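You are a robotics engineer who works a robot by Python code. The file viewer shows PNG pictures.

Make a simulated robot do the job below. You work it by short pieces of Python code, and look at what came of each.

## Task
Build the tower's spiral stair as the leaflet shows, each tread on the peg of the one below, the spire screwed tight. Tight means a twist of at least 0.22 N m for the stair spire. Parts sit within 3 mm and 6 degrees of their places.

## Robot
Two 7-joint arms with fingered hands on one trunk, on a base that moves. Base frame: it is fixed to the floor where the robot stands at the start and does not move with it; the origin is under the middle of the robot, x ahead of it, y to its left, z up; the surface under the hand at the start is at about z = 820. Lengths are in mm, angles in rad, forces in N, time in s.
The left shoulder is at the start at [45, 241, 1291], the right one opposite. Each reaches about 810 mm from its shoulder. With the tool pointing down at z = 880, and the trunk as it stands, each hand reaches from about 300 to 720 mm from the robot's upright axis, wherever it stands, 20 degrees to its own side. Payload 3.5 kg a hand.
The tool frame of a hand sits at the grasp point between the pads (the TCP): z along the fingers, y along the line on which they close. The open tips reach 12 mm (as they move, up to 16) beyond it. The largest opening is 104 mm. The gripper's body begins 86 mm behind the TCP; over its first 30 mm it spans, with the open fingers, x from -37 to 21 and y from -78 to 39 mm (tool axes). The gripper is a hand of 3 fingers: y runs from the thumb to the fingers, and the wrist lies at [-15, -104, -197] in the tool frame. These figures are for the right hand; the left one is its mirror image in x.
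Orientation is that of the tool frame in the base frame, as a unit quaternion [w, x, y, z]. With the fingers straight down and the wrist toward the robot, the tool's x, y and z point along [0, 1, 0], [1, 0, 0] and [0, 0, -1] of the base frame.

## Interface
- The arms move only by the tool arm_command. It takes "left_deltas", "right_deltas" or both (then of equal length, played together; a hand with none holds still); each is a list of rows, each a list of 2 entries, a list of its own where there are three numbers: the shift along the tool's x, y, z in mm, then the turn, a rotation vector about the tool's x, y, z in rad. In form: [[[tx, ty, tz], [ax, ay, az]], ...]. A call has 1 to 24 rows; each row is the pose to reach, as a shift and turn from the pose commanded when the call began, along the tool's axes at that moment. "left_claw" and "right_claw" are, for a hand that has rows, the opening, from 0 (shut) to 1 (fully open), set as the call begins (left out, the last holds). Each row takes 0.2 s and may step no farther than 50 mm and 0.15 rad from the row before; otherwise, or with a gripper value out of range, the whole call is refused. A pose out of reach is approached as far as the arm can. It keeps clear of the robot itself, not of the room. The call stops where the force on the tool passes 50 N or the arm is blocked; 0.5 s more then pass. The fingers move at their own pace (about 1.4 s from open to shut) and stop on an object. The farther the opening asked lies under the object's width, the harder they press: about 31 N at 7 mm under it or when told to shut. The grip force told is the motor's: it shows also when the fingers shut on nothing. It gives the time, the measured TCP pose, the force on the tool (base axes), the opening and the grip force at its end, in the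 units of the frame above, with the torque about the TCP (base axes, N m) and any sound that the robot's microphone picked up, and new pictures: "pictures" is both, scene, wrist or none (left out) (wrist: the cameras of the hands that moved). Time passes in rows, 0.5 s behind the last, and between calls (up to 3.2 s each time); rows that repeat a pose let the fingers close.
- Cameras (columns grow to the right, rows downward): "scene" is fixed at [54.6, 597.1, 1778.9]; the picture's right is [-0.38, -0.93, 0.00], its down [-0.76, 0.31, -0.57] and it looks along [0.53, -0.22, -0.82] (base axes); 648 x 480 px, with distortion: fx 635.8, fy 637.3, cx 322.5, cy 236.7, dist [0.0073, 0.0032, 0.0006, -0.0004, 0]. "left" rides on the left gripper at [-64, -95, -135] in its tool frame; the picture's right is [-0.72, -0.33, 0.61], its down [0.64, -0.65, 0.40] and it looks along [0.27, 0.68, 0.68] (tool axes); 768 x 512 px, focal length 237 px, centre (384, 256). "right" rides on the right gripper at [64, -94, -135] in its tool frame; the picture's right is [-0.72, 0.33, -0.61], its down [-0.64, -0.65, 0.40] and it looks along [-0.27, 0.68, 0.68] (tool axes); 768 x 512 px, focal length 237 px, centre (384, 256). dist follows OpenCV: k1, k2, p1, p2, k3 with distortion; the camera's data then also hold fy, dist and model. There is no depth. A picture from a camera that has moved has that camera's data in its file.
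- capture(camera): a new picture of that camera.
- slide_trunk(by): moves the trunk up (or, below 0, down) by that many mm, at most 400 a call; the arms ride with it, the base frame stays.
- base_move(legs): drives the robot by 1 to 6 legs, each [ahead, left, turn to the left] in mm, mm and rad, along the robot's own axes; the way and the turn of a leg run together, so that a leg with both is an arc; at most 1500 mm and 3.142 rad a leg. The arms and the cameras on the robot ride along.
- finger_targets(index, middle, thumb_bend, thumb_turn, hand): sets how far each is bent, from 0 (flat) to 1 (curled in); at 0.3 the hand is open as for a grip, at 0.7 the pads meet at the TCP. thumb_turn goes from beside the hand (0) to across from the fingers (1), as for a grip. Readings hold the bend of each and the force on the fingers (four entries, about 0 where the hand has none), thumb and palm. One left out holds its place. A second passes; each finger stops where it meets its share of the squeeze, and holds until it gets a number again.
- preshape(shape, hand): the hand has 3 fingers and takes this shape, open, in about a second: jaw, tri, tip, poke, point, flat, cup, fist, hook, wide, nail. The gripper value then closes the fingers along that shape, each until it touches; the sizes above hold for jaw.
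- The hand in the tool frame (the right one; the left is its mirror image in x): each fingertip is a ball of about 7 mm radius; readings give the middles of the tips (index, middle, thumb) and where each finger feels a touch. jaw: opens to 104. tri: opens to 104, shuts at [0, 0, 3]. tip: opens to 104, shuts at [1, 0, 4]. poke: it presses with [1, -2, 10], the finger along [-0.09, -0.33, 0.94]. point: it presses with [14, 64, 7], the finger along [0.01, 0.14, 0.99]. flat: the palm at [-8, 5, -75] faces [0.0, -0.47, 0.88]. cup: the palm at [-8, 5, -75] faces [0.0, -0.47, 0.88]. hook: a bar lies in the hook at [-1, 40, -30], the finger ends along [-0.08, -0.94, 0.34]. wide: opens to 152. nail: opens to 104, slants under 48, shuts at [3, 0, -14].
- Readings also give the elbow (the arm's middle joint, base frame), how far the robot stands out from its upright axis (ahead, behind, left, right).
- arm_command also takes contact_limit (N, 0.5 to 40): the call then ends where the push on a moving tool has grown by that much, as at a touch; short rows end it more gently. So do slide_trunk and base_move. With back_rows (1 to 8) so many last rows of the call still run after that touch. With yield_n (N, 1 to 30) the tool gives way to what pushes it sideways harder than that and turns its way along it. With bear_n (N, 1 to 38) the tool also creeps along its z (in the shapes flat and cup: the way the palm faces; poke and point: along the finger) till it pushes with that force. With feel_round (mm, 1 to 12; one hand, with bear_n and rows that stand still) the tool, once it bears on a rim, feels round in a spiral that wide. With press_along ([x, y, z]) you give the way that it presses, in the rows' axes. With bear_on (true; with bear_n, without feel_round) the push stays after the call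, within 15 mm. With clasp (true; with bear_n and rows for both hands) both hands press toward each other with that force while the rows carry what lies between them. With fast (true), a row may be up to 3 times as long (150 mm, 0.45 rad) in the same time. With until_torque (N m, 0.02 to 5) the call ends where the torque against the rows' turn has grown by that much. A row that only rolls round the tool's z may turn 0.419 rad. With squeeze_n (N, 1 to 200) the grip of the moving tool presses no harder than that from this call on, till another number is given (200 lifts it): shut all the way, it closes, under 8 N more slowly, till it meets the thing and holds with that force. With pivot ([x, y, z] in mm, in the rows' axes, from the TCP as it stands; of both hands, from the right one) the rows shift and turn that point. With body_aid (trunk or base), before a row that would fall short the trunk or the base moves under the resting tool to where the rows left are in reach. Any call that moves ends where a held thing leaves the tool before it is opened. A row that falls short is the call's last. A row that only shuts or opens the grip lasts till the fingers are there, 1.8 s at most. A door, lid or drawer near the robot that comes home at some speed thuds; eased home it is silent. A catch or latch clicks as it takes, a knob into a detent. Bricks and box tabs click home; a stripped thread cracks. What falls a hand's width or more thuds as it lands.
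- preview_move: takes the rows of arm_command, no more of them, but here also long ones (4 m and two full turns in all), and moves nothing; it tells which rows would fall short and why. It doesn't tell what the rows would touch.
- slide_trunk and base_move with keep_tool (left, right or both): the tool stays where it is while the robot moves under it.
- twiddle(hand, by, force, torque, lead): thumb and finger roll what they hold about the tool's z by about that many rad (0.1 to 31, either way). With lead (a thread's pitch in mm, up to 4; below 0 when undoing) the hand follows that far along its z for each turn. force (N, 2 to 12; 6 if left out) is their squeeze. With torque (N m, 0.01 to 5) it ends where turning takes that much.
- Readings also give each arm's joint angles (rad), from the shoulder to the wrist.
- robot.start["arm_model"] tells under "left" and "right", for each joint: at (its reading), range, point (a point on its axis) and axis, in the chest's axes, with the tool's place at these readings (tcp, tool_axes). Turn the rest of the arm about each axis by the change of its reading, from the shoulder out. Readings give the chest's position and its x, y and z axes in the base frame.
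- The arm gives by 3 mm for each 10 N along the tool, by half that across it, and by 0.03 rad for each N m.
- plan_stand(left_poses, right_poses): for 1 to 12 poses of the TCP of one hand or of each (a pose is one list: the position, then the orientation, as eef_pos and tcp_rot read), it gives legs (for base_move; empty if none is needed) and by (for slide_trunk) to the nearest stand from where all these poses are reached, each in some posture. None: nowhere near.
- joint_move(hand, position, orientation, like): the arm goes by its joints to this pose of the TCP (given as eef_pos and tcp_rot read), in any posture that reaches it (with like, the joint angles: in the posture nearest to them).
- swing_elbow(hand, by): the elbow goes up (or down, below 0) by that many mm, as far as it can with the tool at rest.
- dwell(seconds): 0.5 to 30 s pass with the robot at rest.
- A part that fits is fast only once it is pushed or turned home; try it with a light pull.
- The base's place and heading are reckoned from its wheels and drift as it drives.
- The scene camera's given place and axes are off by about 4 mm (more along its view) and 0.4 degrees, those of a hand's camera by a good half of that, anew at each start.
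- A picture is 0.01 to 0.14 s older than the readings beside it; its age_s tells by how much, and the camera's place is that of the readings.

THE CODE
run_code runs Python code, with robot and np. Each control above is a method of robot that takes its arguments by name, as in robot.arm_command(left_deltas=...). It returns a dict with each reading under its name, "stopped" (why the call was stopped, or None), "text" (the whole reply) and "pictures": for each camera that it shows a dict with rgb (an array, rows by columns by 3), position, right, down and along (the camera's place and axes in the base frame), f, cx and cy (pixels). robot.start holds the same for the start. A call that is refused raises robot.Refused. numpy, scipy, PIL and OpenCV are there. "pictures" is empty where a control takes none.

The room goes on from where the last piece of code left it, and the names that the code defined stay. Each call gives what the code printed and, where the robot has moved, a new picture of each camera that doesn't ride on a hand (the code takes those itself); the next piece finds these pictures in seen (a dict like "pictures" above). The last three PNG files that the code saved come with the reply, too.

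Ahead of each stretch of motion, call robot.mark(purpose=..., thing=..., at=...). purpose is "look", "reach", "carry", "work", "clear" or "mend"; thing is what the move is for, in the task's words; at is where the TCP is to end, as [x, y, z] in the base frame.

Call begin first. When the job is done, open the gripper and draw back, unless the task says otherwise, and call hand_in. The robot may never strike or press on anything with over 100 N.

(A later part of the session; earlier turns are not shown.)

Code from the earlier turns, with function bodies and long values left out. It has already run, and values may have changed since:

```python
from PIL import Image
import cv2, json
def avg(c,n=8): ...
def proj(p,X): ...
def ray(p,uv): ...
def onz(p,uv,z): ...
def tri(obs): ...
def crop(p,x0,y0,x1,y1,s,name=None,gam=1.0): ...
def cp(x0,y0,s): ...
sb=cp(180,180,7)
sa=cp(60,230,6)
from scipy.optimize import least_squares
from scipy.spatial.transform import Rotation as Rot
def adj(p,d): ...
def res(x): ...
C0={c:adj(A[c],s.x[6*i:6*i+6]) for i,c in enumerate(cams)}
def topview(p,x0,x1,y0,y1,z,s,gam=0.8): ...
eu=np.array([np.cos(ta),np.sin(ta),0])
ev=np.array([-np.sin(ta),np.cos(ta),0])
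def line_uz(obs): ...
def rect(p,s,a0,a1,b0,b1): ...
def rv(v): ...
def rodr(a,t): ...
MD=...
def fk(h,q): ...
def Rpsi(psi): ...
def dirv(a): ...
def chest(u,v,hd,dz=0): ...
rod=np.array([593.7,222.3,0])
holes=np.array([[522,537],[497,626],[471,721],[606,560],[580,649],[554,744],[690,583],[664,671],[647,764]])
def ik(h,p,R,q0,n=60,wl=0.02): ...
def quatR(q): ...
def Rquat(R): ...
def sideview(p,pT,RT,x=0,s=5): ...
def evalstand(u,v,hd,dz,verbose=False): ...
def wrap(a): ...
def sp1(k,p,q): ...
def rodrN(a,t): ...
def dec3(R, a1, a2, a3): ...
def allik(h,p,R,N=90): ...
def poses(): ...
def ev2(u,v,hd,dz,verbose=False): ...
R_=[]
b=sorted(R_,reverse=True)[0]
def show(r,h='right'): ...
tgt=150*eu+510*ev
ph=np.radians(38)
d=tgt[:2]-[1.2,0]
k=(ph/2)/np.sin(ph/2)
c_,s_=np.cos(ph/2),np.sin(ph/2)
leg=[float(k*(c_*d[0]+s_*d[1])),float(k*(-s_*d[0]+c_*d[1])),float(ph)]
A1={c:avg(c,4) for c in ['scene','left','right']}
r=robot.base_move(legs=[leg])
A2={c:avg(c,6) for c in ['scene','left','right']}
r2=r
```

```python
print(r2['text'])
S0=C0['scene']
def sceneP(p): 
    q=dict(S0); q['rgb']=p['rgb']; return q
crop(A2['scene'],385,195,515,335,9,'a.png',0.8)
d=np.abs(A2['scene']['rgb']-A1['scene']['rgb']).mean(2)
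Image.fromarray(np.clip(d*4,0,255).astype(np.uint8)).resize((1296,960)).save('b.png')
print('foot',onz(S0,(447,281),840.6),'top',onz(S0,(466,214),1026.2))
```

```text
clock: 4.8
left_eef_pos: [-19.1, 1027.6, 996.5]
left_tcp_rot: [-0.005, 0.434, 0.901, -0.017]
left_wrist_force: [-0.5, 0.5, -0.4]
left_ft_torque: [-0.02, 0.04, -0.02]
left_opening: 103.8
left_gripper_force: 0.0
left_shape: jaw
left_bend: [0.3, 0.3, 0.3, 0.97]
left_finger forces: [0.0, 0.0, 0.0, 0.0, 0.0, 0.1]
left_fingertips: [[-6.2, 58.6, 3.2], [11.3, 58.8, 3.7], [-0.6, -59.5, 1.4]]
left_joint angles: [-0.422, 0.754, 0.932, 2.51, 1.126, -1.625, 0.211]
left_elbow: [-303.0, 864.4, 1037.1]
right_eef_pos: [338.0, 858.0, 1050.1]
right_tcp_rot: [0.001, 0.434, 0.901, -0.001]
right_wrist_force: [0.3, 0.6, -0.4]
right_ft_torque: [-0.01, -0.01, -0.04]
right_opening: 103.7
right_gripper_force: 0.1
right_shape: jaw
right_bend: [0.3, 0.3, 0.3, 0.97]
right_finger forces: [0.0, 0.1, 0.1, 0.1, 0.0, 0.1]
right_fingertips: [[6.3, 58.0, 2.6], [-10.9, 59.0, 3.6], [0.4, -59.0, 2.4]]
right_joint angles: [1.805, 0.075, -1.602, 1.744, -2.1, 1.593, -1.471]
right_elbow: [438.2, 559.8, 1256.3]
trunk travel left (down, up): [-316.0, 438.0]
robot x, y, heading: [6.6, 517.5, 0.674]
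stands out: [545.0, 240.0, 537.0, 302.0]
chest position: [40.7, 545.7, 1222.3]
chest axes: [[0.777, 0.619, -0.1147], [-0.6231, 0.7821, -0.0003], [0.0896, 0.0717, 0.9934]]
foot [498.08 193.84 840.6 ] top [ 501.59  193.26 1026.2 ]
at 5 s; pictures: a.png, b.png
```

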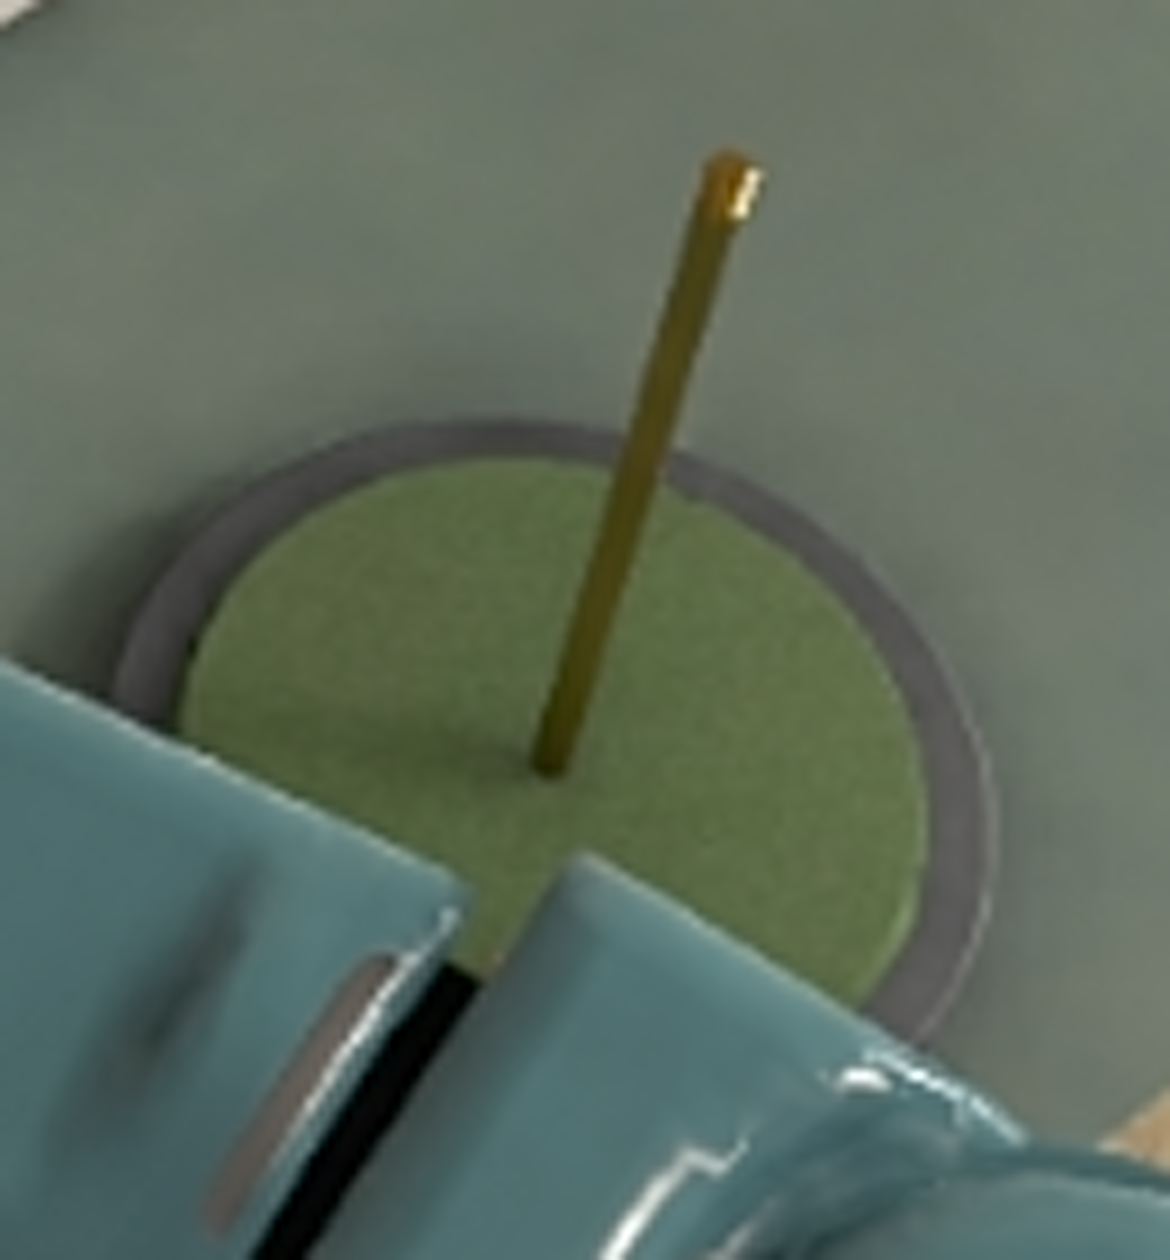

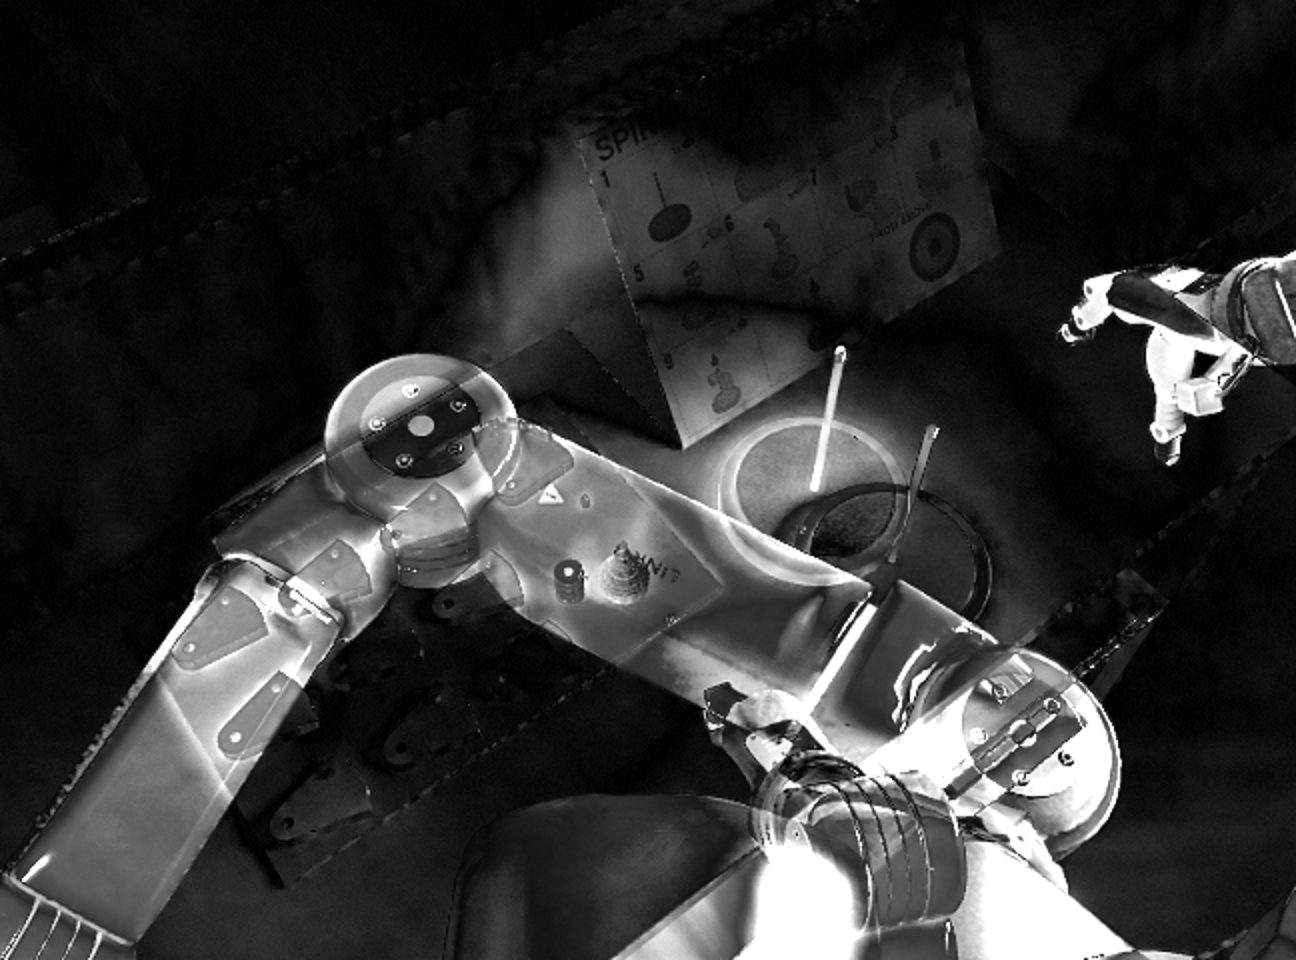

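```python
rod=np.array([498.1,193.8,0]); last=r2
def chestnow(r): return np.array(r['chest position']),np.array(r['chest axes']).T
c,Rc=chestnow(last)
p_,R_,pts,_=fk('right',np.array(last['right_joint angles'])); print(Rc@p_+c,last['right_eef_pos'],Rc@pts[3]+c,Rc@pts[1]+c)
def options(n,p,psi,r=None):
    c,Rc=chestnow(r or last)
    Q,mg,E,W=allik('right',Rc.T@(p-c),Rc.T@Rpsi(psi)); Ew=E@Rc.T+c
    ok=(Ew[:,2]>950)&(Q[:,2]<1.0); Q,mg,Ew=Q[ok],mg[ok],Ew[ok]
    if not len(Q): print(n,'NONE')
    for nm,sel in (('A',Q[:,4]<-np.pi/2),('B',np.abs(Q[:,4])<=np.pi/2),('C',Q[:,4]>np.pi/2)):
        if sel.any(): i=np.argmax(np.where(sel,mg,-1)); print(n,nm,sel.sum(),round(mg[i],2),Q[i],np.round([Ew[i]@eu,Ew[i]@ev,Ew[i][2]]))
for i in [0,2,6,8]: options(f'pick{i}',np.r_[holes[i],828]+38*dirv(-76),24)
for k in range(9):
    th=159+36*k; psi=th+(104 if k<6 else 90)
    options(f'top{k}',rod+[0,0,1040]+38*dirv(th),psi); options(f'low{k}',rod+[0,0,850+15*k]+38*dirv(th),psi)
options('topL',rod+[0,0,1040]+24*dirv(87),-93)
```

```text
[ 337.39  859.3  1049.42] [338.0, 858.0, 1050.1] [ 437.66  562.14 1255.19] [ 206.1   369.98 1220.08]
pick0 A 9 0.01 [ 0.08  1.12 -0.5   2.2  -2.85  1.16 -1.94] [ 420.   66. 1077.]
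pick0 B 30 0.31 [ 1.47  1.29 -2.12  2.2   0.25 -1.02  1.76] [ 502.   83. 1182.]
pick2 A 17 0.28 [ 1.69  0.51 -2.29  1.96 -2.57  1.19 -0.98] [ 599.  292. 1202.]
pick2 B 26 0.56 [ 1.46  0.63 -2.    1.96  0.5  -1.31  1.94] [ 588.  257. 1152.]
pick6 A 28 0.47 [ 1.56  1.02 -2.06  1.5  -2.39  0.62 -1.81] [ 555.  148. 1184.]
pick6 B 46 1.02 [ 1.21  1.06 -1.55  1.5   0.73 -0.76  1.11] [ 535.  134. 1141.]
pick6 C 1 0.02 [ 0.82 -0.25  0.98  1.5   2.84  1.22  2.44] [ 465.  431. 1004.]
pick8 A 24 0.56 [ 1.53  0.52 -2.01  1.22 -2.29  0.8  -1.69] [ 594.  293. 1165.]
pick8 B 46 0.96 [ 1.27  0.56 -1.52  1.22  0.66 -0.97  1.22] [ 578.  275. 1111.]
pick8 C 2 0.01 [ 0.72 -0.14  0.17  1.22  2.84  1.16 -2.99] [460. 412. 990.]
top0 A 7 0.1 [ 0.62  2.28 -0.87  2.41 -1.58  1.57 -0.4 ] [ 328.   51. 1386.]
top0 B 15 0.1 [ 0.87  0.07  0.98  2.41 -1.46 -1.91  0.18] [ 513.  348. 1013.]
top0 C 8 0.1 [ 0.35  2.45 -0.81  2.41  1.64 -1.3   2.73] [ 349.   98. 1437.]
low0 A 29 0.3 [-0.71  2.25 -0.49  2.21 -1.91  0.82  0.23] [ 528.  138. 1324.]
low0 B 20 0.16 [-0.83  2.41 -0.5   2.21  1.24 -0.64 -2.82] [ 554.  182. 1326.]
top1 NONE
low1 A 34 0.13 [-0.49  2.17 -0.84  2.39 -2.71  0.95  0.18] [ 493.  103. 1335.]
low1 B 46 0.13 [-0.98  0.66  0.73  2.39  0.3  -1.67  1.81] [ 199.   44. 1097.]
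top2 NONE
low2 A 11 0.18 [-0.94  0.34  1.    2.34 -2.64  1.19 -2.31] [ 132.   97. 1070.]
low2 B 34 0.18 [-0.94  0.34  1.    2.34  0.51 -1.19  0.83] [ 132.   97. 1070.]
low2 C 13 0.18 [-0.96  2.38 -1.    2.34  2.64  1.11  0.64] [ 555.  169. 1303.]
top3 A 1 0.0 [ 2.84  2.57 -1.52  2.2  -2.05  2.    2.97] [ 281.   91. 1004.]
top3 B 1 0.0 [ 2.84  2.57 -1.52  2.2   1.09 -2.   -0.17] [ 281.   91. 1004.]
low3 A 9 0.21 [ 1.23  2.36 -2.    2.1  -2.4   0.17 -2.26] [ 222.   19. 1295.]
low3 B 30 0.3 [ 0.91  2.27 -1.92  2.1  -0.76 -0.17  2.52] [ 275.   23. 1334.]
low3 C 24 0.39 [ 0.04  2.17 -1.56  2.1   1.94  0.67  0.15] [ 411.   64. 1367.]
top4 A 27 0.16 [ 2.56  2.41 -1.57  1.88 -1.61  1.82  2.5 ] [ 264.   45. 1063.]
top4 B 57 0.16 [ 2.56  2.41 -1.57  1.88  1.53 -1.82 -0.64] [ 264.   45. 1063.]
top4 C 25 0.16 [ 2.42  2.41 -1.56  1.88  1.61 -1.7  -0.64] [ 244.   37. 1084.]
low4 A 18 0.42 [ 0.25  2.14 -1.58  1.81 -2.23 -0.66 -2.54] [ 385.   48. 1358.]
low4 B 44 0.42 [ 0.25  2.14 -1.58  1.81  0.91  0.66  0.6 ] [ 385.   48. 1358.]
low4 C 22 0.31 [-0.83  2.26 -1.24  1.81  1.57  1.3   0.34] [ 527.  130. 1313.]
top5 A 22 0.19 [ 0.03  2.38 -1.33  1.61 -2.66 -1.2  -2.44] [ 408.  102. 1418.]
top5 B 53 0.4 [ 1.87  2.17 -1.56  1.61 -1.04  1.57  1.85] [ 269.    2. 1194.]
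top5 C 23 0.4 [ 1.87  2.17 -1.56  1.61  2.1  -1.57 -1.29] [ 269.    2. 1194.]
low5 A 22 0.35 [-0.19  2.12 -1.24  1.56 -2.51 -1.04 -2.64] [ 448.   73. 1346.]
low5 B 50 0.53 [ 0.79  2.04 -1.58  1.56 -0.19  0.93  1.09] [ 344.   16. 1307.]
low5 C 21 0.46 [ 1.58  2.1  -1.87  1.56  2.34 -1.13 -1.64] [ 286.   -0. 1226.]
top6 A 11 0.16 [-0.23  2.41 -1.2   1.55 -2.67 -1.37 -2.71] [ 457.  130. 1410.]
top6 B 45 0.51 [ 1.24  2.06 -1.34  1.55 -0.72  1.5   1.4 ] [ 312.    5. 1276.]
top6 C 20 0.48 [ 1.34  2.05 -1.38  1.55  2.37 -1.53 -1.7 ] [ 310.    3. 1264.]
low6 A 9 0.21 [-0.38  2.19 -1.06  1.51 -2.65 -1.18 -2.78] [ 478.   98. 1350.]
low6 B 46 0.61 [ 1.05  1.96 -1.55  1.51 -0.58  1.21  1.14] [ 346.    8. 1273.]
low6 C 23 0.58 [ 1.64  1.99 -1.83  1.51  2.27 -1.38 -1.81] [ 321.    1. 1217.]
top7 B 30 0.46 [ 0.39  2.11 -0.9   1.56 -0.49  1.54  0.74] [ 386.   46. 1355.]
top7 C 18 0.36 [ 0.72  2.   -0.99  1.56  2.46 -1.65 -2.24] [ 367.   23. 1313.]
low7 A 5 0.06 [-0.85  2.5  -1.    1.53 -2.53 -1.4   2.91] [ 555.  197. 1336.]
low7 B 39 0.62 [ 0.34  1.94 -0.97  1.53 -0.56  1.38  0.7 ] [ 407.   35. 1310.]
low7 C 22 0.5 [ 0.86  1.86 -1.25  1.53  2.36 -1.5  -2.29] [ 382.   16. 1270.]
top8 B 20 0.4 [ 0.23  2.16 -0.72  1.73 -0.71  1.59  0.38] [ 404.   65. 1374.]
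top8 C 15 0.32 [ 0.36  2.09 -0.73  1.73  2.35 -1.67 -2.68] [ 394.   48. 1353.]
low8 B 26 0.54 [ 0.15  2.01 -0.73  1.72 -0.81  1.47  0.41] [ 423.   51. 1333.]
low8 C 18 0.37 [ 0.44  1.9  -0.85  1.72  2.2  -1.6  -2.63] [ 405.   31. 1301.]
topL A 8 0.2 [ 0.46  2.25 -0.74  2.31 -1.57  1.52 -0.47] [ 358.   60. 1390.]
topL B 18 0.2 [ 0.46  2.25 -0.74  2.31  1.57 -1.52  2.67] [ 358.   60. 1390.]
topL C 10 0.2 [ 0.34  2.34 -0.72  2.31  1.62 -1.39  2.67] [ 367.   82. 1416.]
at 5 s; pictures: none, as the robot has not moved
```

```python
def chest(u,v,hd,dz=0):
    Rz=rv([0,0,np.radians(hd)]); t=-dz/70; pit=-0.069-0.0455*min(t,1.5)
    c=u*eu+v*ev+Rz@np.array([23.4+19*min(t,1.5),0,1292.6+dz])
    return c,Rz@rv([0,pit,0])
def poses():
    L=[]
    for i in [0,2,6,8]: L.append((f'pick{i}',np.r_[holes[i],828]+38*dirv(-76),20))
    L.append(('land',np.r_[701,472,828]+32*dirv(-72),89))
    for k in range(9):
        th=159+36*k; psi=th+(100 if k<6 else 90)
        L.append((f'top{k}',rod+[0,0,1040]+38*dirv(th),psi))
        L.append((f'low{k}',rod+[0,0,850+15*k]+38*dirv(th),psi))
    L.append(('topL',rod+[0,0,1040]+32*dirv(104),-95))
    return L
def ev2(u,v,hd,dz):
    c,Rc=chest(u,v,hd,dz); o=[]
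    for n,p,psi in poses():
        Q,mg,E,W=allik('right',Rc.T@(p-c),Rc.T@Rpsi(psi),60); Ew=E@Rc.T+c
        ok=(Ew[:,2]>950)&(Q[:,2]<0.6); mg=mg[ok]
        o.append((n,mg.max() if len(mg) else -1))
    return o
R_=[]
for dz in [0,-70,-130]:
 for u in [100,143]:
  for hd in [15,22,30,38.6,48]:
    for v in [450,497,550,600,650]:
        o=ev2(u,v,hd,dz); m=sorted(o,key=lambda a:a[1]); R_.append((round(float(m[0][1]),2),u,v,hd,dz,[(a,round(float(b),2)) for a,b in m[:5]]))
for r_ in sorted(R_,reverse=True)[:16]: print(r_)
print(np.array([6.6,517.5,0])@eu,np.array([6.6,517.5,0])@ev)
```

```text
(0.13, 143, 550, 30, -130, [('top1', 0.13), ('low1', 0.17), ('top2', 0.21), ('low2', 0.22), ('top8', 0.26)])
(0.11, 143, 600, 38.6, -130, [('top2', 0.11), ('top1', 0.14), ('top3', 0.19), ('top7', 0.21), ('pick0', 0.21)])
(0.09, 100, 497, 38.6, -130, [('top1', 0.09), ('top2', 0.13), ('low1', 0.13), ('low2', 0.15), ('top3', 0.2)])
(0.08, 143, 550, 38.6, -130, [('top2', 0.08), ('top1', 0.12), ('top3', 0.13), ('low1', 0.16), ('pick0', 0.17)])
(0.07, 143, 497, 22, -130, [('top2', 0.07), ('top1', 0.08), ('low2', 0.09), ('low1', 0.12), ('low0', 0.2)])
(0.03, 100, 550, 48, -130, [('top2', 0.03), ('top1', 0.04), ('top0', 0.13), ('top3', 0.2), ('topL', 0.21)])
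(0.01, 143, 497, 30, -130, [('top1', 0.01), ('top2', 0.04), ('low1', 0.05), ('low2', 0.06), ('top0', 0.21)])
(0.01, 100, 497, 48, -130, [('top2', 0.01), ('top1', 0.06), ('top3', 0.07), ('low1', 0.12), ('top0', 0.16)])
(0.0, 100, 450, 38.6, -130, [('top2', 0.0), ('top1', 0.0), ('low2', 0.02), ('low1', 0.05), ('top3', 0.2)])
(-1.0, 143, 650, 48, 0, [('land', -1.0), ('top5', -1.0), ('low5', -1.0), ('top6', -1.0), ('low6', -1.0)])
(-1.0, 143, 650, 48, -70, [('land', -1.0), ('top5', -1.0), ('low5', -1.0), ('top6', -1.0), ('low6', -1.0)])
(-1.0, 143, 650, 48, -130, [('land', -1.0), ('top5', -1.0), ('low5', -1.0), ('top6', -1.0), ('low6', -1.0)])
(-1.0, 143, 650, 38.6, 0, [('land', -1.0), ('low5', -1.0), ('top6', -1.0), ('low6', -1.0), ('low7', -1.0)])
(-1.0, 143, 650, 38.6, -70, [('land', -1.0), ('low6', -1.0), ('top6', 0.07), ('top1', 0.12), ('top7', 0.12)])
(-1.0, 143, 650, 38.6, -130, [('land', -1.0), ('top6', -1.0), ('top7', -1.0), ('low6', 0.14), ('top1', 0.15)])
(-1.0, 143, 650, 30, 0, [('land', -1.0), ('low5', -1.0), ('top6', -1.0), ('low6', -1.0), ('low7', -1.0)])
142.92038231890194 497.41690192213906
at 5 s; pictures: none, as the robot has not moved
```

```python
R_=[]
for dz in [-70,-130,-190]:
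 for u in [110,143,160]:
  for hd in [22,30,38.6,48]:
    for v in [550,590,630,670]:
        o=ev2(u,v,hd,dz); ld=dict(o)['land']; m=sorted([a for a in o if a[0]!='land'],key=lambda a:a[1]); R_.append((round(float(m[0][1]),2),u,v,hd,dz,round(float(ld),2),[(a,round(float(b),2)) for a,b in m[:7]]))
for r_ in sorted(R_,reverse=True)[:20]: print(r_)
```

```text
(0.23, 143, 590, 30, -130, -1.0, [('top7', 0.23), ('top1', 0.24), ('top8', 0.25), ('top2', 0.27), ('low1', 0.28), ('pick0', 0.28), ('top0', 0.3)])
(0.23, 110, 550, 30, -130, -1.0, [('top1', 0.23), ('top8', 0.24), ('top7', 0.26), ('low1', 0.26), ('top2', 0.28), ('low2', 0.29), ('top0', 0.3)])
(0.22, 160, 590, 22, -70, -1.0, [('top1', 0.22), ('low8', 0.23), ('low7', 0.26), ('top2', 0.3), ('top8', 0.32), ('top7', 0.33), ('low1', 0.39)])
(0.21, 160, 590, 22, -130, -1.0, [('top8', 0.21), ('top7', 0.23), ('top1', 0.23), ('low1', 0.27), ('top2', 0.31), ('pick0', 0.32), ('low2', 0.33)])
(0.21, 143, 590, 30, -70, -1.0, [('top2', 0.21), ('top1', 0.23), ('top3', 0.24), ('top7', 0.34), ('top8', 0.35), ('low7', 0.38), ('top0', 0.39)])
(0.21, 110, 550, 30, -70, -1.0, [('top1', 0.21), ('top2', 0.26), ('low7', 0.26), ('low8', 0.32), ('top3', 0.32), ('top8', 0.33), ('top7', 0.36)])
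(0.2, 160, 590, 30, -130, 0.58, [('top1', 0.2), ('top2', 0.22), ('pick0', 0.23), ('low1', 0.24), ('top8', 0.25), ('top7', 0.27), ('top3', 0.28)])
(0.2, 110, 590, 30, -70, -1.0, [('low7', 0.2), ('top7', 0.24), ('low8', 0.26), ('top1', 0.32), ('top8', 0.32), ('top2', 0.32), ('top3', 0.35)])
(0.19, 143, 590, 22, -130, -1.0, [('top7', 0.19), ('top8', 0.21), ('low7', 0.22), ('top1', 0.28), ('low1', 0.32), ('low8', 0.33), ('topL', 0.35)])
(0.19, 110, 550, 22, -130, -1.0, [('top8', 0.19), ('low7', 0.19), ('top7', 0.2), ('low8', 0.22), ('low0', 0.25), ('top1', 0.29), ('top2', 0.3)])
(0.18, 143, 550, 22, -130, -1.0, [('top1', 0.18), ('top8', 0.22), ('low1', 0.22), ('top2', 0.22), ('low2', 0.24), ('top7', 0.27), ('topL', 0.31)])
(0.17, 143, 550, 22, -70, -1.0, [('top1', 0.17), ('low8', 0.19), ('top2', 0.21), ('low7', 0.3), ('top8', 0.31), ('low0', 0.35), ('low2', 0.35)])
(0.16, 160, 630, 30, -70, -1.0, [('top2', 0.16), ('top3', 0.24), ('top7', 0.26), ('low7', 0.31), ('top1', 0.31), ('top6', 0.33), ('top8', 0.35)])
(0.16, 160, 630, 22, -70, -1.0, [('low8', 0.16), ('top7', 0.19), ('low7', 0.19), ('top8', 0.29), ('top6', 0.31), ('top1', 0.34), ('low6', 0.35)])
(0.16, 143, 590, 22, -70, -1.0, [('low8', 0.16), ('low7', 0.24), ('top7', 0.25), ('top1', 0.27), ('top8', 0.29), ('top2', 0.34), ('low0', 0.38)])
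(0.16, 110, 550, 38.6, -130, 0.36, [('top2', 0.16), ('top1', 0.2), ('top3', 0.2), ('low1', 0.23), ('low2', 0.26), ('low3', 0.27), ('top7', 0.27)])
(0.15, 160, 630, 30, -130, -1.0, [('top7', 0.15), ('top6', 0.21), ('top2', 0.24), ('top8', 0.26), ('pick2', 0.26), ('pick0', 0.27), ('top1', 0.28)])
(0.15, 160, 590, 30, -70, -1.0, [('top2', 0.15), ('top1', 0.18), ('top3', 0.19), ('top0', 0.33), ('low1', 0.36), ('topL', 0.37), ('top7', 0.38)])
(0.15, 143, 630, 30, -70, -1.0, [('low7', 0.15), ('top7', 0.2), ('top2', 0.22), ('top6', 0.28), ('top3', 0.29), ('low6', 0.31), ('top8', 0.34)])
(0.15, 110, 590, 38.6, -130, -1.0, [('top7', 0.15), ('top2', 0.17), ('top1', 0.22), ('top3', 0.24), ('top8', 0.26), ('top6', 0.26), ('top0', 0.27)])
at 5 s; pictures: none, as the robot has not moved
```

```python
def legto(r,xy,hd):
    x,y,h=r['robot x, y, heading']; ph=np.radians(hd)-h; d=np.array(xy[:2])-[x,y]
    k=(ph/2)/np.sin(ph/2) if abs(ph)>1e-6 else 1; c_,s_=np.cos(h+ph/2),np.sin(h+ph/2)
    return [float(k*(c_*d[0]+s_*d[1])),float(k*(-s_*d[0]+c_*d[1])),float(ph)]
leg=legto(last,145*eu+597*ev,29); print(leg)
robot.mark(purpose='reach',thing='first tread',at=[656,727,880])
last=r=robot.base_move(legs=[leg]); show(r); print(r['robot x, y, heading'],r['stands out'],r['left_eef_pos'],r['chest axes'])
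A3={c:avg(c,6) for c in ['scene','right']}; r3=r
crop(A3['right'],0,0,768,512,2,'a.png',0.8);
```

```text
[33.62399339352459, 93.88222529753541, -0.16785451692164444]
stop: None | t 6.3
 pos [368.2, 892.8, 1050.6] psi 28.66 zaxis [-0. -0. -1.] F [0.8, -0.6, 0.2] T [0.01, -0.04, 0.02] open 103.7 grip 0.2
 q [1.805, 0.075, -1.602, 1.744, -2.1, 1.593, -1.471] elbow [415.7, 583.0, 1255.1] chest [21.1, 635.4, 1222.1]
 tips [[6.3, 58.0, 2.6], [-10.9, 59.0, 3.6], [0.4, -59.0, 2.4]] ff [0.0, 0.1, 0.1, 0.0, 0.0, 0.0]
[-12.3, 615.1, 0.506] [545.0, 240.0, 537.0, 302.0] [45.7, 1122.6, 995.9] [[0.8712, 0.4772, -0.115], [-0.4804, 0.877, -0.0006], [0.1006, 0.0558, 0.9934]]
at 6 s; pictures: scene, a.png
```

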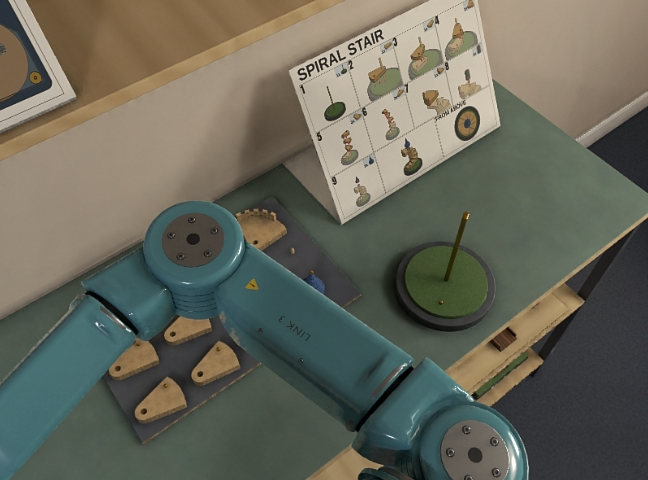

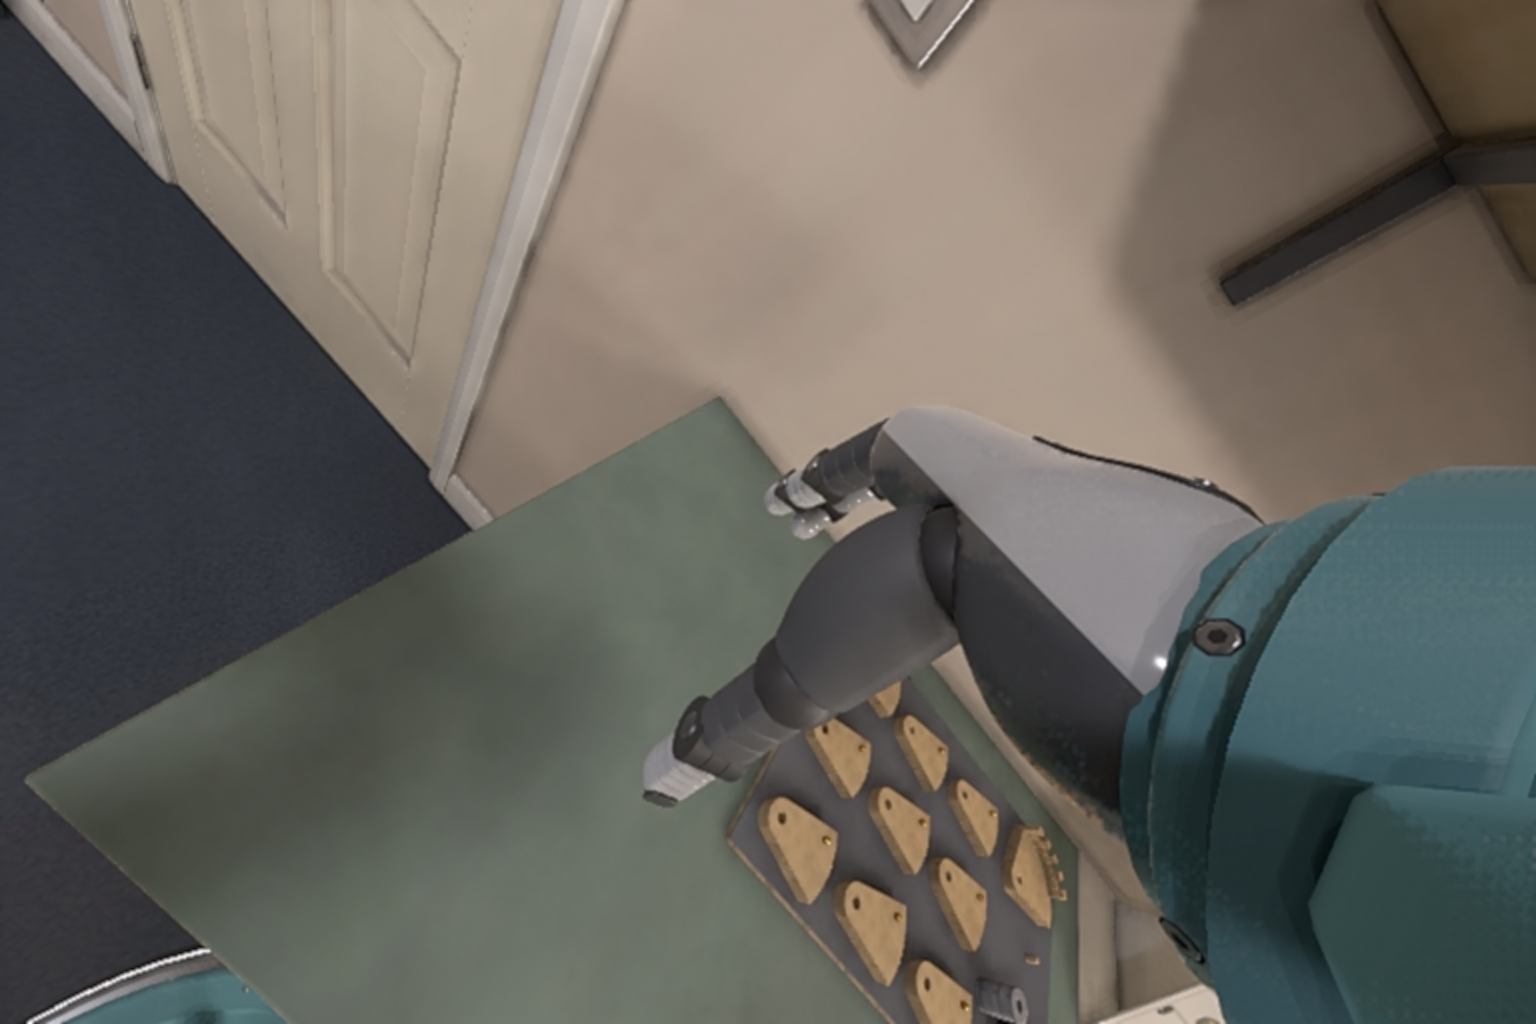

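```python
from scipy.spatial.transform import Slerp
def pose(r,h='right'): return np.array(r[h+'_eef_pos'],float),quatR(r[h+'_tcp_rot'])
def psi_of(R): return np.degrees(np.arctan2(R[1,1],R[0,1]))
CMD={'right':pose(last)}
def torows(seq,base=None):
    p0,R0=base or CMD['right']
    return [[[float(a) for a in R0.T@(p-p0)],[float(a) for a in Rot.from_matrix(R0.T@R).as_rotvec()]] for p,R in seq]
def prev(way):
    seq=[]; pp,ps=CMD['right'][0],psi_of(CMD['right'][1])
    for p,psi in way:
        n=max(1,int(np.ceil(abs(psi-ps)/60)))
        for i in range(1,n+1): seq.append((pp+(np.array(p)-pp)*i/n,Rpsi(ps+(psi-ps)*i/n)))
        pp,ps=np.array(p,float),psi
    return robot.preview_move(right_deltas=torows(seq))
def cyc(i,k,sk=100):
    g=np.r_[holes[i],828]+38*dirv(-76); th=159+36*k; psi=th+sk-360; t=rod+38*dirv(th)
    return [(g+[0,0,70],sk-76),(g,sk-76),(g+[0,0,90],sk-76),(t+[0,0,1055],psi),(t+[0,0,850+15*k],psi),(t+[0,0,1055],psi)]
for i in [2,8,0]: print(i,prev(cyc(i,0))['text'])
print(prev(cyc(2,0)+cyc(1,1)))
for i in [0,2,6,8]: options(f'pick{i}',np.r_[holes[i],828]+38*dirv(-76),24)
for k in range(9):
    th=159+36*k; psi=th+(100 if k<6 else 90)
    options(f'top{k}',rod+[0,0,1045]+38*dirv(th),psi); options(f'low{k}',rod+[0,0,850+15*k]+38*dirv(th),psi)
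```

```text
2 every row is in reach
right fingertips at the last pose, as now bent (base frame): [[458.0, 149.0, 1050.0], [441.0, 152.0, 1049.0], [474.0, 265.0, 1052.0]]
8 right hand would fall short: row 6, 7 (row 6: joint 6 at its end (1 is at the shoulder); short by 145.0 mm and 0.559 rad; another posture of the arm reaches the last pose; with body_aid the robot looks for a place from which the rows are in reach)
right fingertips at the last pose, as now bent (base frame): [[458.0, 149.0, 1050.0], [441.0, 152.0, 1049.0], [474.0, 265.0, 1052.0]]
0 every row is in reach
right fingertips at the last pose, as now bent (base frame): [[458.0, 149.0, 1050.0], [441.0, 152.0, 1049.0], [474.0, 265.0, 1052.0]]
{'stopped': None, 'text': 'right hand would fall short: row 14, 15 (row 14: joint 4 at its end (1 is at the shoulder); short by 46.0 mm and 0.157 rad; another posture of the arm reaches the last pose; with body_aid the robot looks for a place from which the rows are in reach)\nright fingertips at the last pose, as now bent (base frame): [[492.0, 134.0, 1051.0], [477.0, 126.0, 1049.0], [437.0, 237.0, 1051.0]]', 'right hand would fall short': 'row 14, 15 (row 14: joint 4 at its end (1 is at the shoulder); short by 46.0 mm and 0.157 rad; another posture of the arm reaches the last pose; with body_aid the robot looks for a place from which the rows are in reach)', 'right fingertips at the last pose, as now bent (base frame)': [[492.0, 134.0, 1051.0], [477.0, 126.0, 1049.0], [437.0, 237.0, 1051.0]], 'pictures': {}}
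pick0 A 22 0.21 [-0.02  0.98 -0.21  2.06 -2.65  1.04 -2.43] [ 325.  138. 1046.]
pick0 B 34 0.45 [ 1.32  1.35 -1.89  2.06  0.37 -0.77  1.43] [ 412.  117. 1178.]
pick2 A 17 0.19 [ 1.71  0.6  -2.33  2.   -2.67  1.06 -1.1 ] [ 553.  291. 1208.]
pick2 B 25 0.52 [ 1.48  0.73 -2.03  2.    0.44 -1.16  1.8 ] [ 534.  256. 1158.]
pick6 A 26 0.7 [ 1.44  0.95 -1.87  1.29 -2.12  0.52 -2.29] [ 501.  200. 1163.]
pick6 B 46 1.23 [ 1.09  0.95 -1.3   1.29  0.92 -0.7   0.64] [ 480.  194. 1116.]
pick8 A 26 0.6 [ 1.48  0.52 -1.92  1.18 -2.26  0.72 -1.92] [ 553.  318. 1155.]
pick8 B 47 0.95 [ 1.31  0.55 -1.6   1.18  0.76 -0.84  1.07] [ 540.  308. 1120.]
pick8 C 6 0.09 [ 0.8  -0.31  0.49  1.18  2.76  1.08  2.89] [ 444.  502. 1011.]
top0 A 9 0.4 [ 0.51  2.13 -0.74  2.11 -1.64  1.6  -0.64] [ 289.  111. 1361.]
top0 B 20 0.4 [ 0.51  2.13 -0.74  2.11  1.5  -1.6   2.5 ] [ 289.  111. 1361.]
top0 C 11 0.3 [ 0.32  2.26 -0.7   2.11  1.59 -1.41  2.51] [ 306.  138. 1400.]
low0 A 30 0.58 [-0.51  1.98 -0.39  1.93 -1.86  1.09 -0.24] [ 412.  125. 1294.]
low0 B 30 0.32 [ 1.76  1.69 -2.25  1.93  1.   -1.58  2.67] [ 321.   81. 1201.]
top1 A 22 0.25 [ 0.77  2.32 -1.07  2.27 -1.95  1.2  -1.17] [ 218.  122. 1376.]
top1 B 22 0.25 [ 0.77  2.32 -1.07  2.27  1.2  -1.2   1.97] [ 218.  122. 1376.]
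low1 A 43 0.4 [ 0.23  1.93 -1.12  2.11 -2.46  1.   -0.58] [ 334.   96. 1304.]
low1 B 52 0.4 [-0.73  0.78  0.72  2.11  0.36 -1.6   1.58] [ 183.  127. 1071.]
top2 A 33 0.24 [ 1.97  2.32 -1.58  2.17 -2.09  1.4  -2.32] [ 145.  104. 1169.]
top2 B 33 0.24 [ 1.97  2.32 -1.58  2.17  1.05 -1.4   0.82] [ 145.  104. 1169.]
low2 A 30 0.33 [ 1.69  2.21 -2.09  2.05 -2.53  0.82 -1.83] [ 166.   91. 1204.]
low2 B 48 0.47 [-0.66  0.55  0.99  2.05  0.58 -1.25  0.61] [ 149.  169. 1033.]
low2 C 13 0.25 [-0.67  2.32 -0.99  2.05  2.6   0.71  0.49] [ 458.  180. 1341.]
top3 A 16 0.11 [ 0.39  2.46 -1.35  1.88 -2.69 -0.35 -1.48] [ 261.  160. 1430.]
top3 B 36 0.28 [ 1.99  2.29 -1.56  1.88  1.48 -1.21 -0.05] [ 156.   99. 1167.]
top3 C 15 0.27 [ 1.74  2.29 -1.51  1.88  1.59 -1.04 -0.04] [ 147.   98. 1211.]
low3 A 15 0.5 [ 0.6   2.06 -1.58  1.78 -1.95 -0.14 -2.43] [ 274.   93. 1323.]
low3 B 43 0.5 [ 0.6   2.06 -1.58  1.78  1.19  0.14  0.72] [ 274.   93. 1323.]
low3 C 23 0.48 [ 1.04  2.09 -1.78  1.78  2.07 -0.12 -0.32] [ 228.   85. 1290.]
top4 A 26 0.33 [ 2.57  2.11 -1.76  1.5  -1.58  1.68  2.35] [ 249.   94. 1115.]
top4 B 55 0.48 [ 1.93  2.08 -1.57  1.5  -1.23  1.34  2.29] [ 212.   81. 1190.]
top4 C 23 0.48 [ 1.93  2.08 -1.57  1.5   1.92 -1.34 -0.85] [ 212.   81. 1190.]
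low4 A 25 0.52 [-0.25  2.04 -1.14  1.42 -2.26 -0.85 -2.31] [ 379.  117. 1323.]
low4 B 50 0.62 [ 0.83  1.94 -1.59  1.42 -0.11  0.67  1.46] [ 278.   82. 1282.]
low4 C 20 0.55 [ 1.71  2.02 -1.97  1.42  2.26 -0.85 -1.2 ] [ 225.   78. 1206.]
top5 A 21 0.32 [-0.38  2.25 -1.08  1.14 -2.52 -1.46 -2.38] [ 411.  156. 1363.]
top5 B 50 0.62 [ 0.54  1.95 -0.98  1.14 -0.36  1.38  1.33] [ 309.   92. 1308.]
top5 C 21 0.48 [ 1.27  1.83 -1.26  1.14  2.35 -1.53 -1.58] [ 290.   78. 1249.]
low5 A 21 0.42 [-0.74  2.07 -0.82  1.07 -2.42 -1.32 -2.51] [ 431.  136. 1288.]
low5 B 62 0.8 [ 0.48  1.75 -1.13  1.07 -0.29  1.21  1.15] [ 334.   85. 1252.]
low5 C 34 0.5 [ 1.87  1.76 -2.07  1.07  2.37 -1.34 -1.76] [ 304.   78. 1201.]
top6 A 17 0.27 [-0.63  2.3  -0.97  1.02 -2.56 -1.68 -2.69] [ 452.  176. 1343.]
top6 B 45 0.43 [-0.22  2.08 -0.68  1.02 -0.    1.58  0.78] [ 389.  128. 1336.]
top6 C 19 0.31 [ 0.29  1.81 -0.55  1.02  2.55 -1.68 -2.03] [ 346.   93. 1280.]
low6 A 13 0.26 [-0.88  2.14 -0.69  0.96 -2.6  -1.5  -2.72] [ 456.  153. 1282.]
low6 B 43 0.58 [-0.54  1.9  -0.42  0.96 -0.05  1.43  0.72] [ 402.  114. 1273.]
low6 C 22 0.44 [ 1.09  1.6  -1.35  0.96  2.39 -1.57 -2.09] [ 353.   89. 1214.]
top7 A 4 0.04 [-0.92  2.53 -1.08  1.06 -2.54 -1.82  2.95] [ 509.  236. 1327.]
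top7 B 32 0.31 [-0.51  2.26 -0.62  1.06 -0.04  1.7   0.23] [ 440.  170. 1351.]
top7 C 13 0.22 [-0.27  1.98 -0.28  1.06  2.62 -1.79 -2.6 ] [ 394.  122. 1316.]
low7 A 2 0.03 [-1.13  2.46 -0.91  1.02 -2.47 -1.68  2.95] [ 519.  225. 1275.]
low7 B 35 0.45 [-0.69  2.06 -0.32  1.02 -0.22  1.56  0.31] [ 438.  142. 1293.]
low7 C 19 0.34 [-0.61  1.83  0.04  1.02  2.5  -1.67 -2.61] [ 402.  112. 1260.]
top8 B 20 0.33 [-0.32  2.24 -0.43  1.34 -0.58  1.66  0.01] [ 415.  163. 1370.]
top8 C 9 0.11 [-0.14  1.96 -0.19  1.34  2.23 -1.87 -2.89] [ 382.  117. 1318.]
low8 B 26 0.46 [-0.49  2.09 -0.28  1.32 -0.68  1.55  0.08] [ 425.  143. 1322.]
low8 C 12 0.16 [-0.4   1.76  0.09  1.32  2.05 -1.82 -2.84] [ 385.  103. 1259.]
at 6 s; pictures: scene
```

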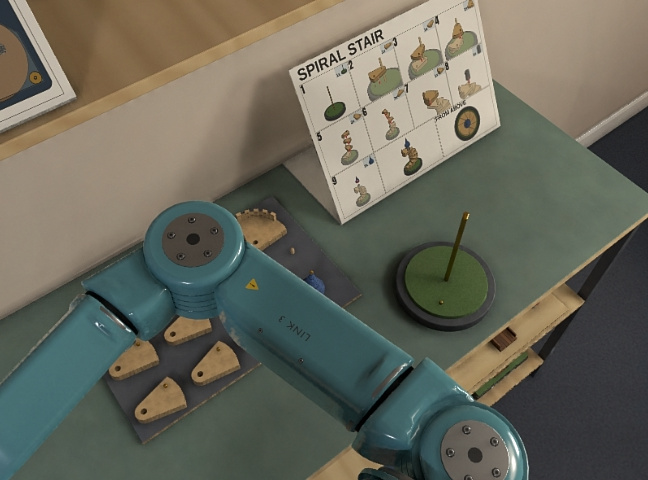

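```python
from scipy.ndimage import map_coordinates, gaussian_filter1d
SH=dict(rh=14.0,Ro=62.5,al=27.3,T=15.0,rb=4.5)
def outline(sh,al=None):
    rh,Ro=sh['rh'],sh['Ro']; al=np.radians(al or sh['al']); be=al-np.arcsin(rh/Ro)
    P=[];N=[];K=[]
    for a in np.linspace(-al*.9,al*.9,22): P.append([Ro*np.cos(a),Ro*np.sin(a)]); N.append([np.cos(a),np.sin(a)]); K.append(0)
    for s in (1,-1):
        n=np.array([-np.sin(be),s*np.cos(be)]); a=rh*n; b=Ro*np.array([np.cos(al),s*np.sin(al)])
        for t in np.linspace(0.02,.94,24): P.append(a+(b-a)*t); N.append(n); K.append(1 if s>0 else 2)
    for a in np.linspace(np.pi/2+be,1.5*np.pi-be,18): P.append([rh*np.cos(a),rh*np.sin(a)]); N.append([np.cos(a),np.sin(a)]); K.append(3)
    for a in np.linspace(0,2*np.pi,20,endpoint=False): P.append([sh['rb']*np.cos(a),sh['rb']*np.sin(a)]); N.append([-np.cos(a),-np.sin(a)]); K.append(4)
    z=np.zeros((len(P),1)); return np.hstack([P,z]),np.hstack([N,z]),np.array(K)
def tR(x): # x = hole-top position(3), theta deg, tilt about own x,y (deg)
    return rv([0,0,np.radians(x[3])])@rv(np.radians([x[4],x[5],0]) if len(x)>4 else [0,0,0])
def tpts(x,sh,low,al=None):
    P,N,K=outline(sh,al); R=tR(x); P=P.copy(); P[low,2]=-sh['T']
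    return P@R.T+np.array(x[:3]),N@R.T,K
def lowmask(p,x,sh,al=None):
    P,N,K=tpts(x,sh,[],al); return (np.einsum('ij,ij->i',p['position']-P,N)>0)&(K<4)
def findedges(p,P,N,w,chan=None,up=np.array([0,0,1.]),thr=4):
    uv=proj(p,P); t=proj(p,P+np.cross(up,N)*.2)-uv; n=np.stack([t[:,1],-t[:,0]],-1); n/=np.linalg.norm(n,axis=1)[:,None]+1e-12
    o=proj(p,P+N*.2)-uv; n*=np.sign(np.einsum('ij,ij->i',n,o))[:,None]
    im=p['rgb'].astype(np.float32); g=im@np.array(chan if chan is not None else [1.0,0.2,-0.6],np.float32)
    s=np.arange(-w-2,w+2.01,.25); XY=uv[:,None,:]+s[None,:,None]*n[:,None,:]
    v=map_coordinates(g,[XY[...,1],XY[...,0]],order=3,mode='nearest',prefilter=True)
    d=-gaussian_filter1d(v,2.0,axis=1,order=1)*4
    dd=np.where(np.abs(s)<=w,d,-1e9); i=np.argmax(dd,1); j=np.arange(len(i))
    a,b,c=d[j,i-1],d[j,i],d[j,i+1]; off=s[i]+.25*np.clip((a-c)/(2*(a-2*b+c)-1e-9),-1,1)
    ok=(b>thr)&(b>=a)&(b>=c)&(uv[:,0]>3)&(uv[:,1]>3)&(uv[:,0]<g.shape[1]-4)&(uv[:,1]<g.shape[0]-4)
    return uv+off[:,None]*n,n,ok,b
def drawfit(p,items,box=None,s=6,name='a.png',gam=.8):
    if box is None:
        U=np.vstack([i[0] for i in items]); box=[max(0,int(U[:,0].min()-18)),max(0,int(U[:,1].min()-18)),min(p['rgb'].shape[1],int(U[:,0].max()+18)),min(p['rgb'].shape[0],int(U[:,1].max()+18))]
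    s=min(s,max(1,int(1300/max(box[2]-box[0],box[3]-box[1]))))
    im=crop(p,*box,s,None,gam).copy()
    for U,col in items:
        for u in U: cv2.circle(im,(int(round((u[0]-box[0]+.5)*s-.5)),int(round((u[1]-box[1]+.5)*s-.5))),1,col,-1)
    if name: Image.fromarray(im).save(name)
    return im
ZT=836.1
holes0=np.array([[522.4,536.7],[496.6,626.2],[470.6,721.3],[605.7,559.7],[580,649.1],[554.3,744.3],[689.6,582.9],[663.6,671.4],[646.9,763.7]])
S0=C0['scene']
hp=[sb(509,1113),sa(841,863),sa(504,1087),sb(310,853),sa(676,625),sa(346,831),sb(123,610),sa(525,403),sa(207,563)]
TW=np.array([list(onz(S0,u,ZT))+[-76] for u in hp])
skeys=['rh','Ro','al','T','rb']
for w in [3,2,1.5,1.2]:
    obs=[]
    for x in TW:
        low=lowmask(S0,x,SH); P,N,K=tpts(x,SH,low); e,n,ok,b=findedges(S0,P,N,w); obs.append((low,e,n,ok))
    def f(v):
        sh=dict(zip(skeys,v[:5])); o=[]
        for i,(low,e,n,ok) in enumerate(obs):
            x=[v[5+3*i],v[6+3*i],ZT,v[7+3*i]]; P,N,K=tpts(x,sh,low); o.append(np.einsum('ij,ij->i',proj(S0,P)-e,n)[ok])
        return np.concatenate(o)
    s_=least_squares(f,np.r_[[SH[k] for k in skeys],TW[:,[0,1,3]].ravel()],loss='soft_l1',f_scale=.2)
    SH=dict(zip(skeys,s_.x[:5])); TW[:,[0,1,3]]=s_.x[5:].reshape(-1,3)
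print(SH,np.std(s_.fun)); print(TW)
drawfit(S0,[(proj(S0,tpts(x,SH,lowmask(S0,x,SH))[0]),(0,255,255)) for x in TW]);
```

```text
{'rh': np.float64(13.889144940260442), 'Ro': np.float64(62.14601835336325), 'al': np.float64(26.99778131759793), 'T': np.float64(13.56222759503848), 'rb': np.float64(4.491337421174167)} 0.11058233960493649
[[522.34 537.01 836.1  -79.73]
 [496.37 632.11 836.1  -71.06]
 [470.39 727.22 836.1  -74.72]
 [605.88 559.83 836.1  -79.19]
 [579.91 655.02 836.1  -73.68]
 [554.02 750.15 836.1  -72.  ]
 [689.41 582.82 836.1  -77.13]
 [663.35 677.93 836.1  -76.66]
 [646.42 769.8  836.1  -66.59]]
at 6 s; pictures: a.png
```

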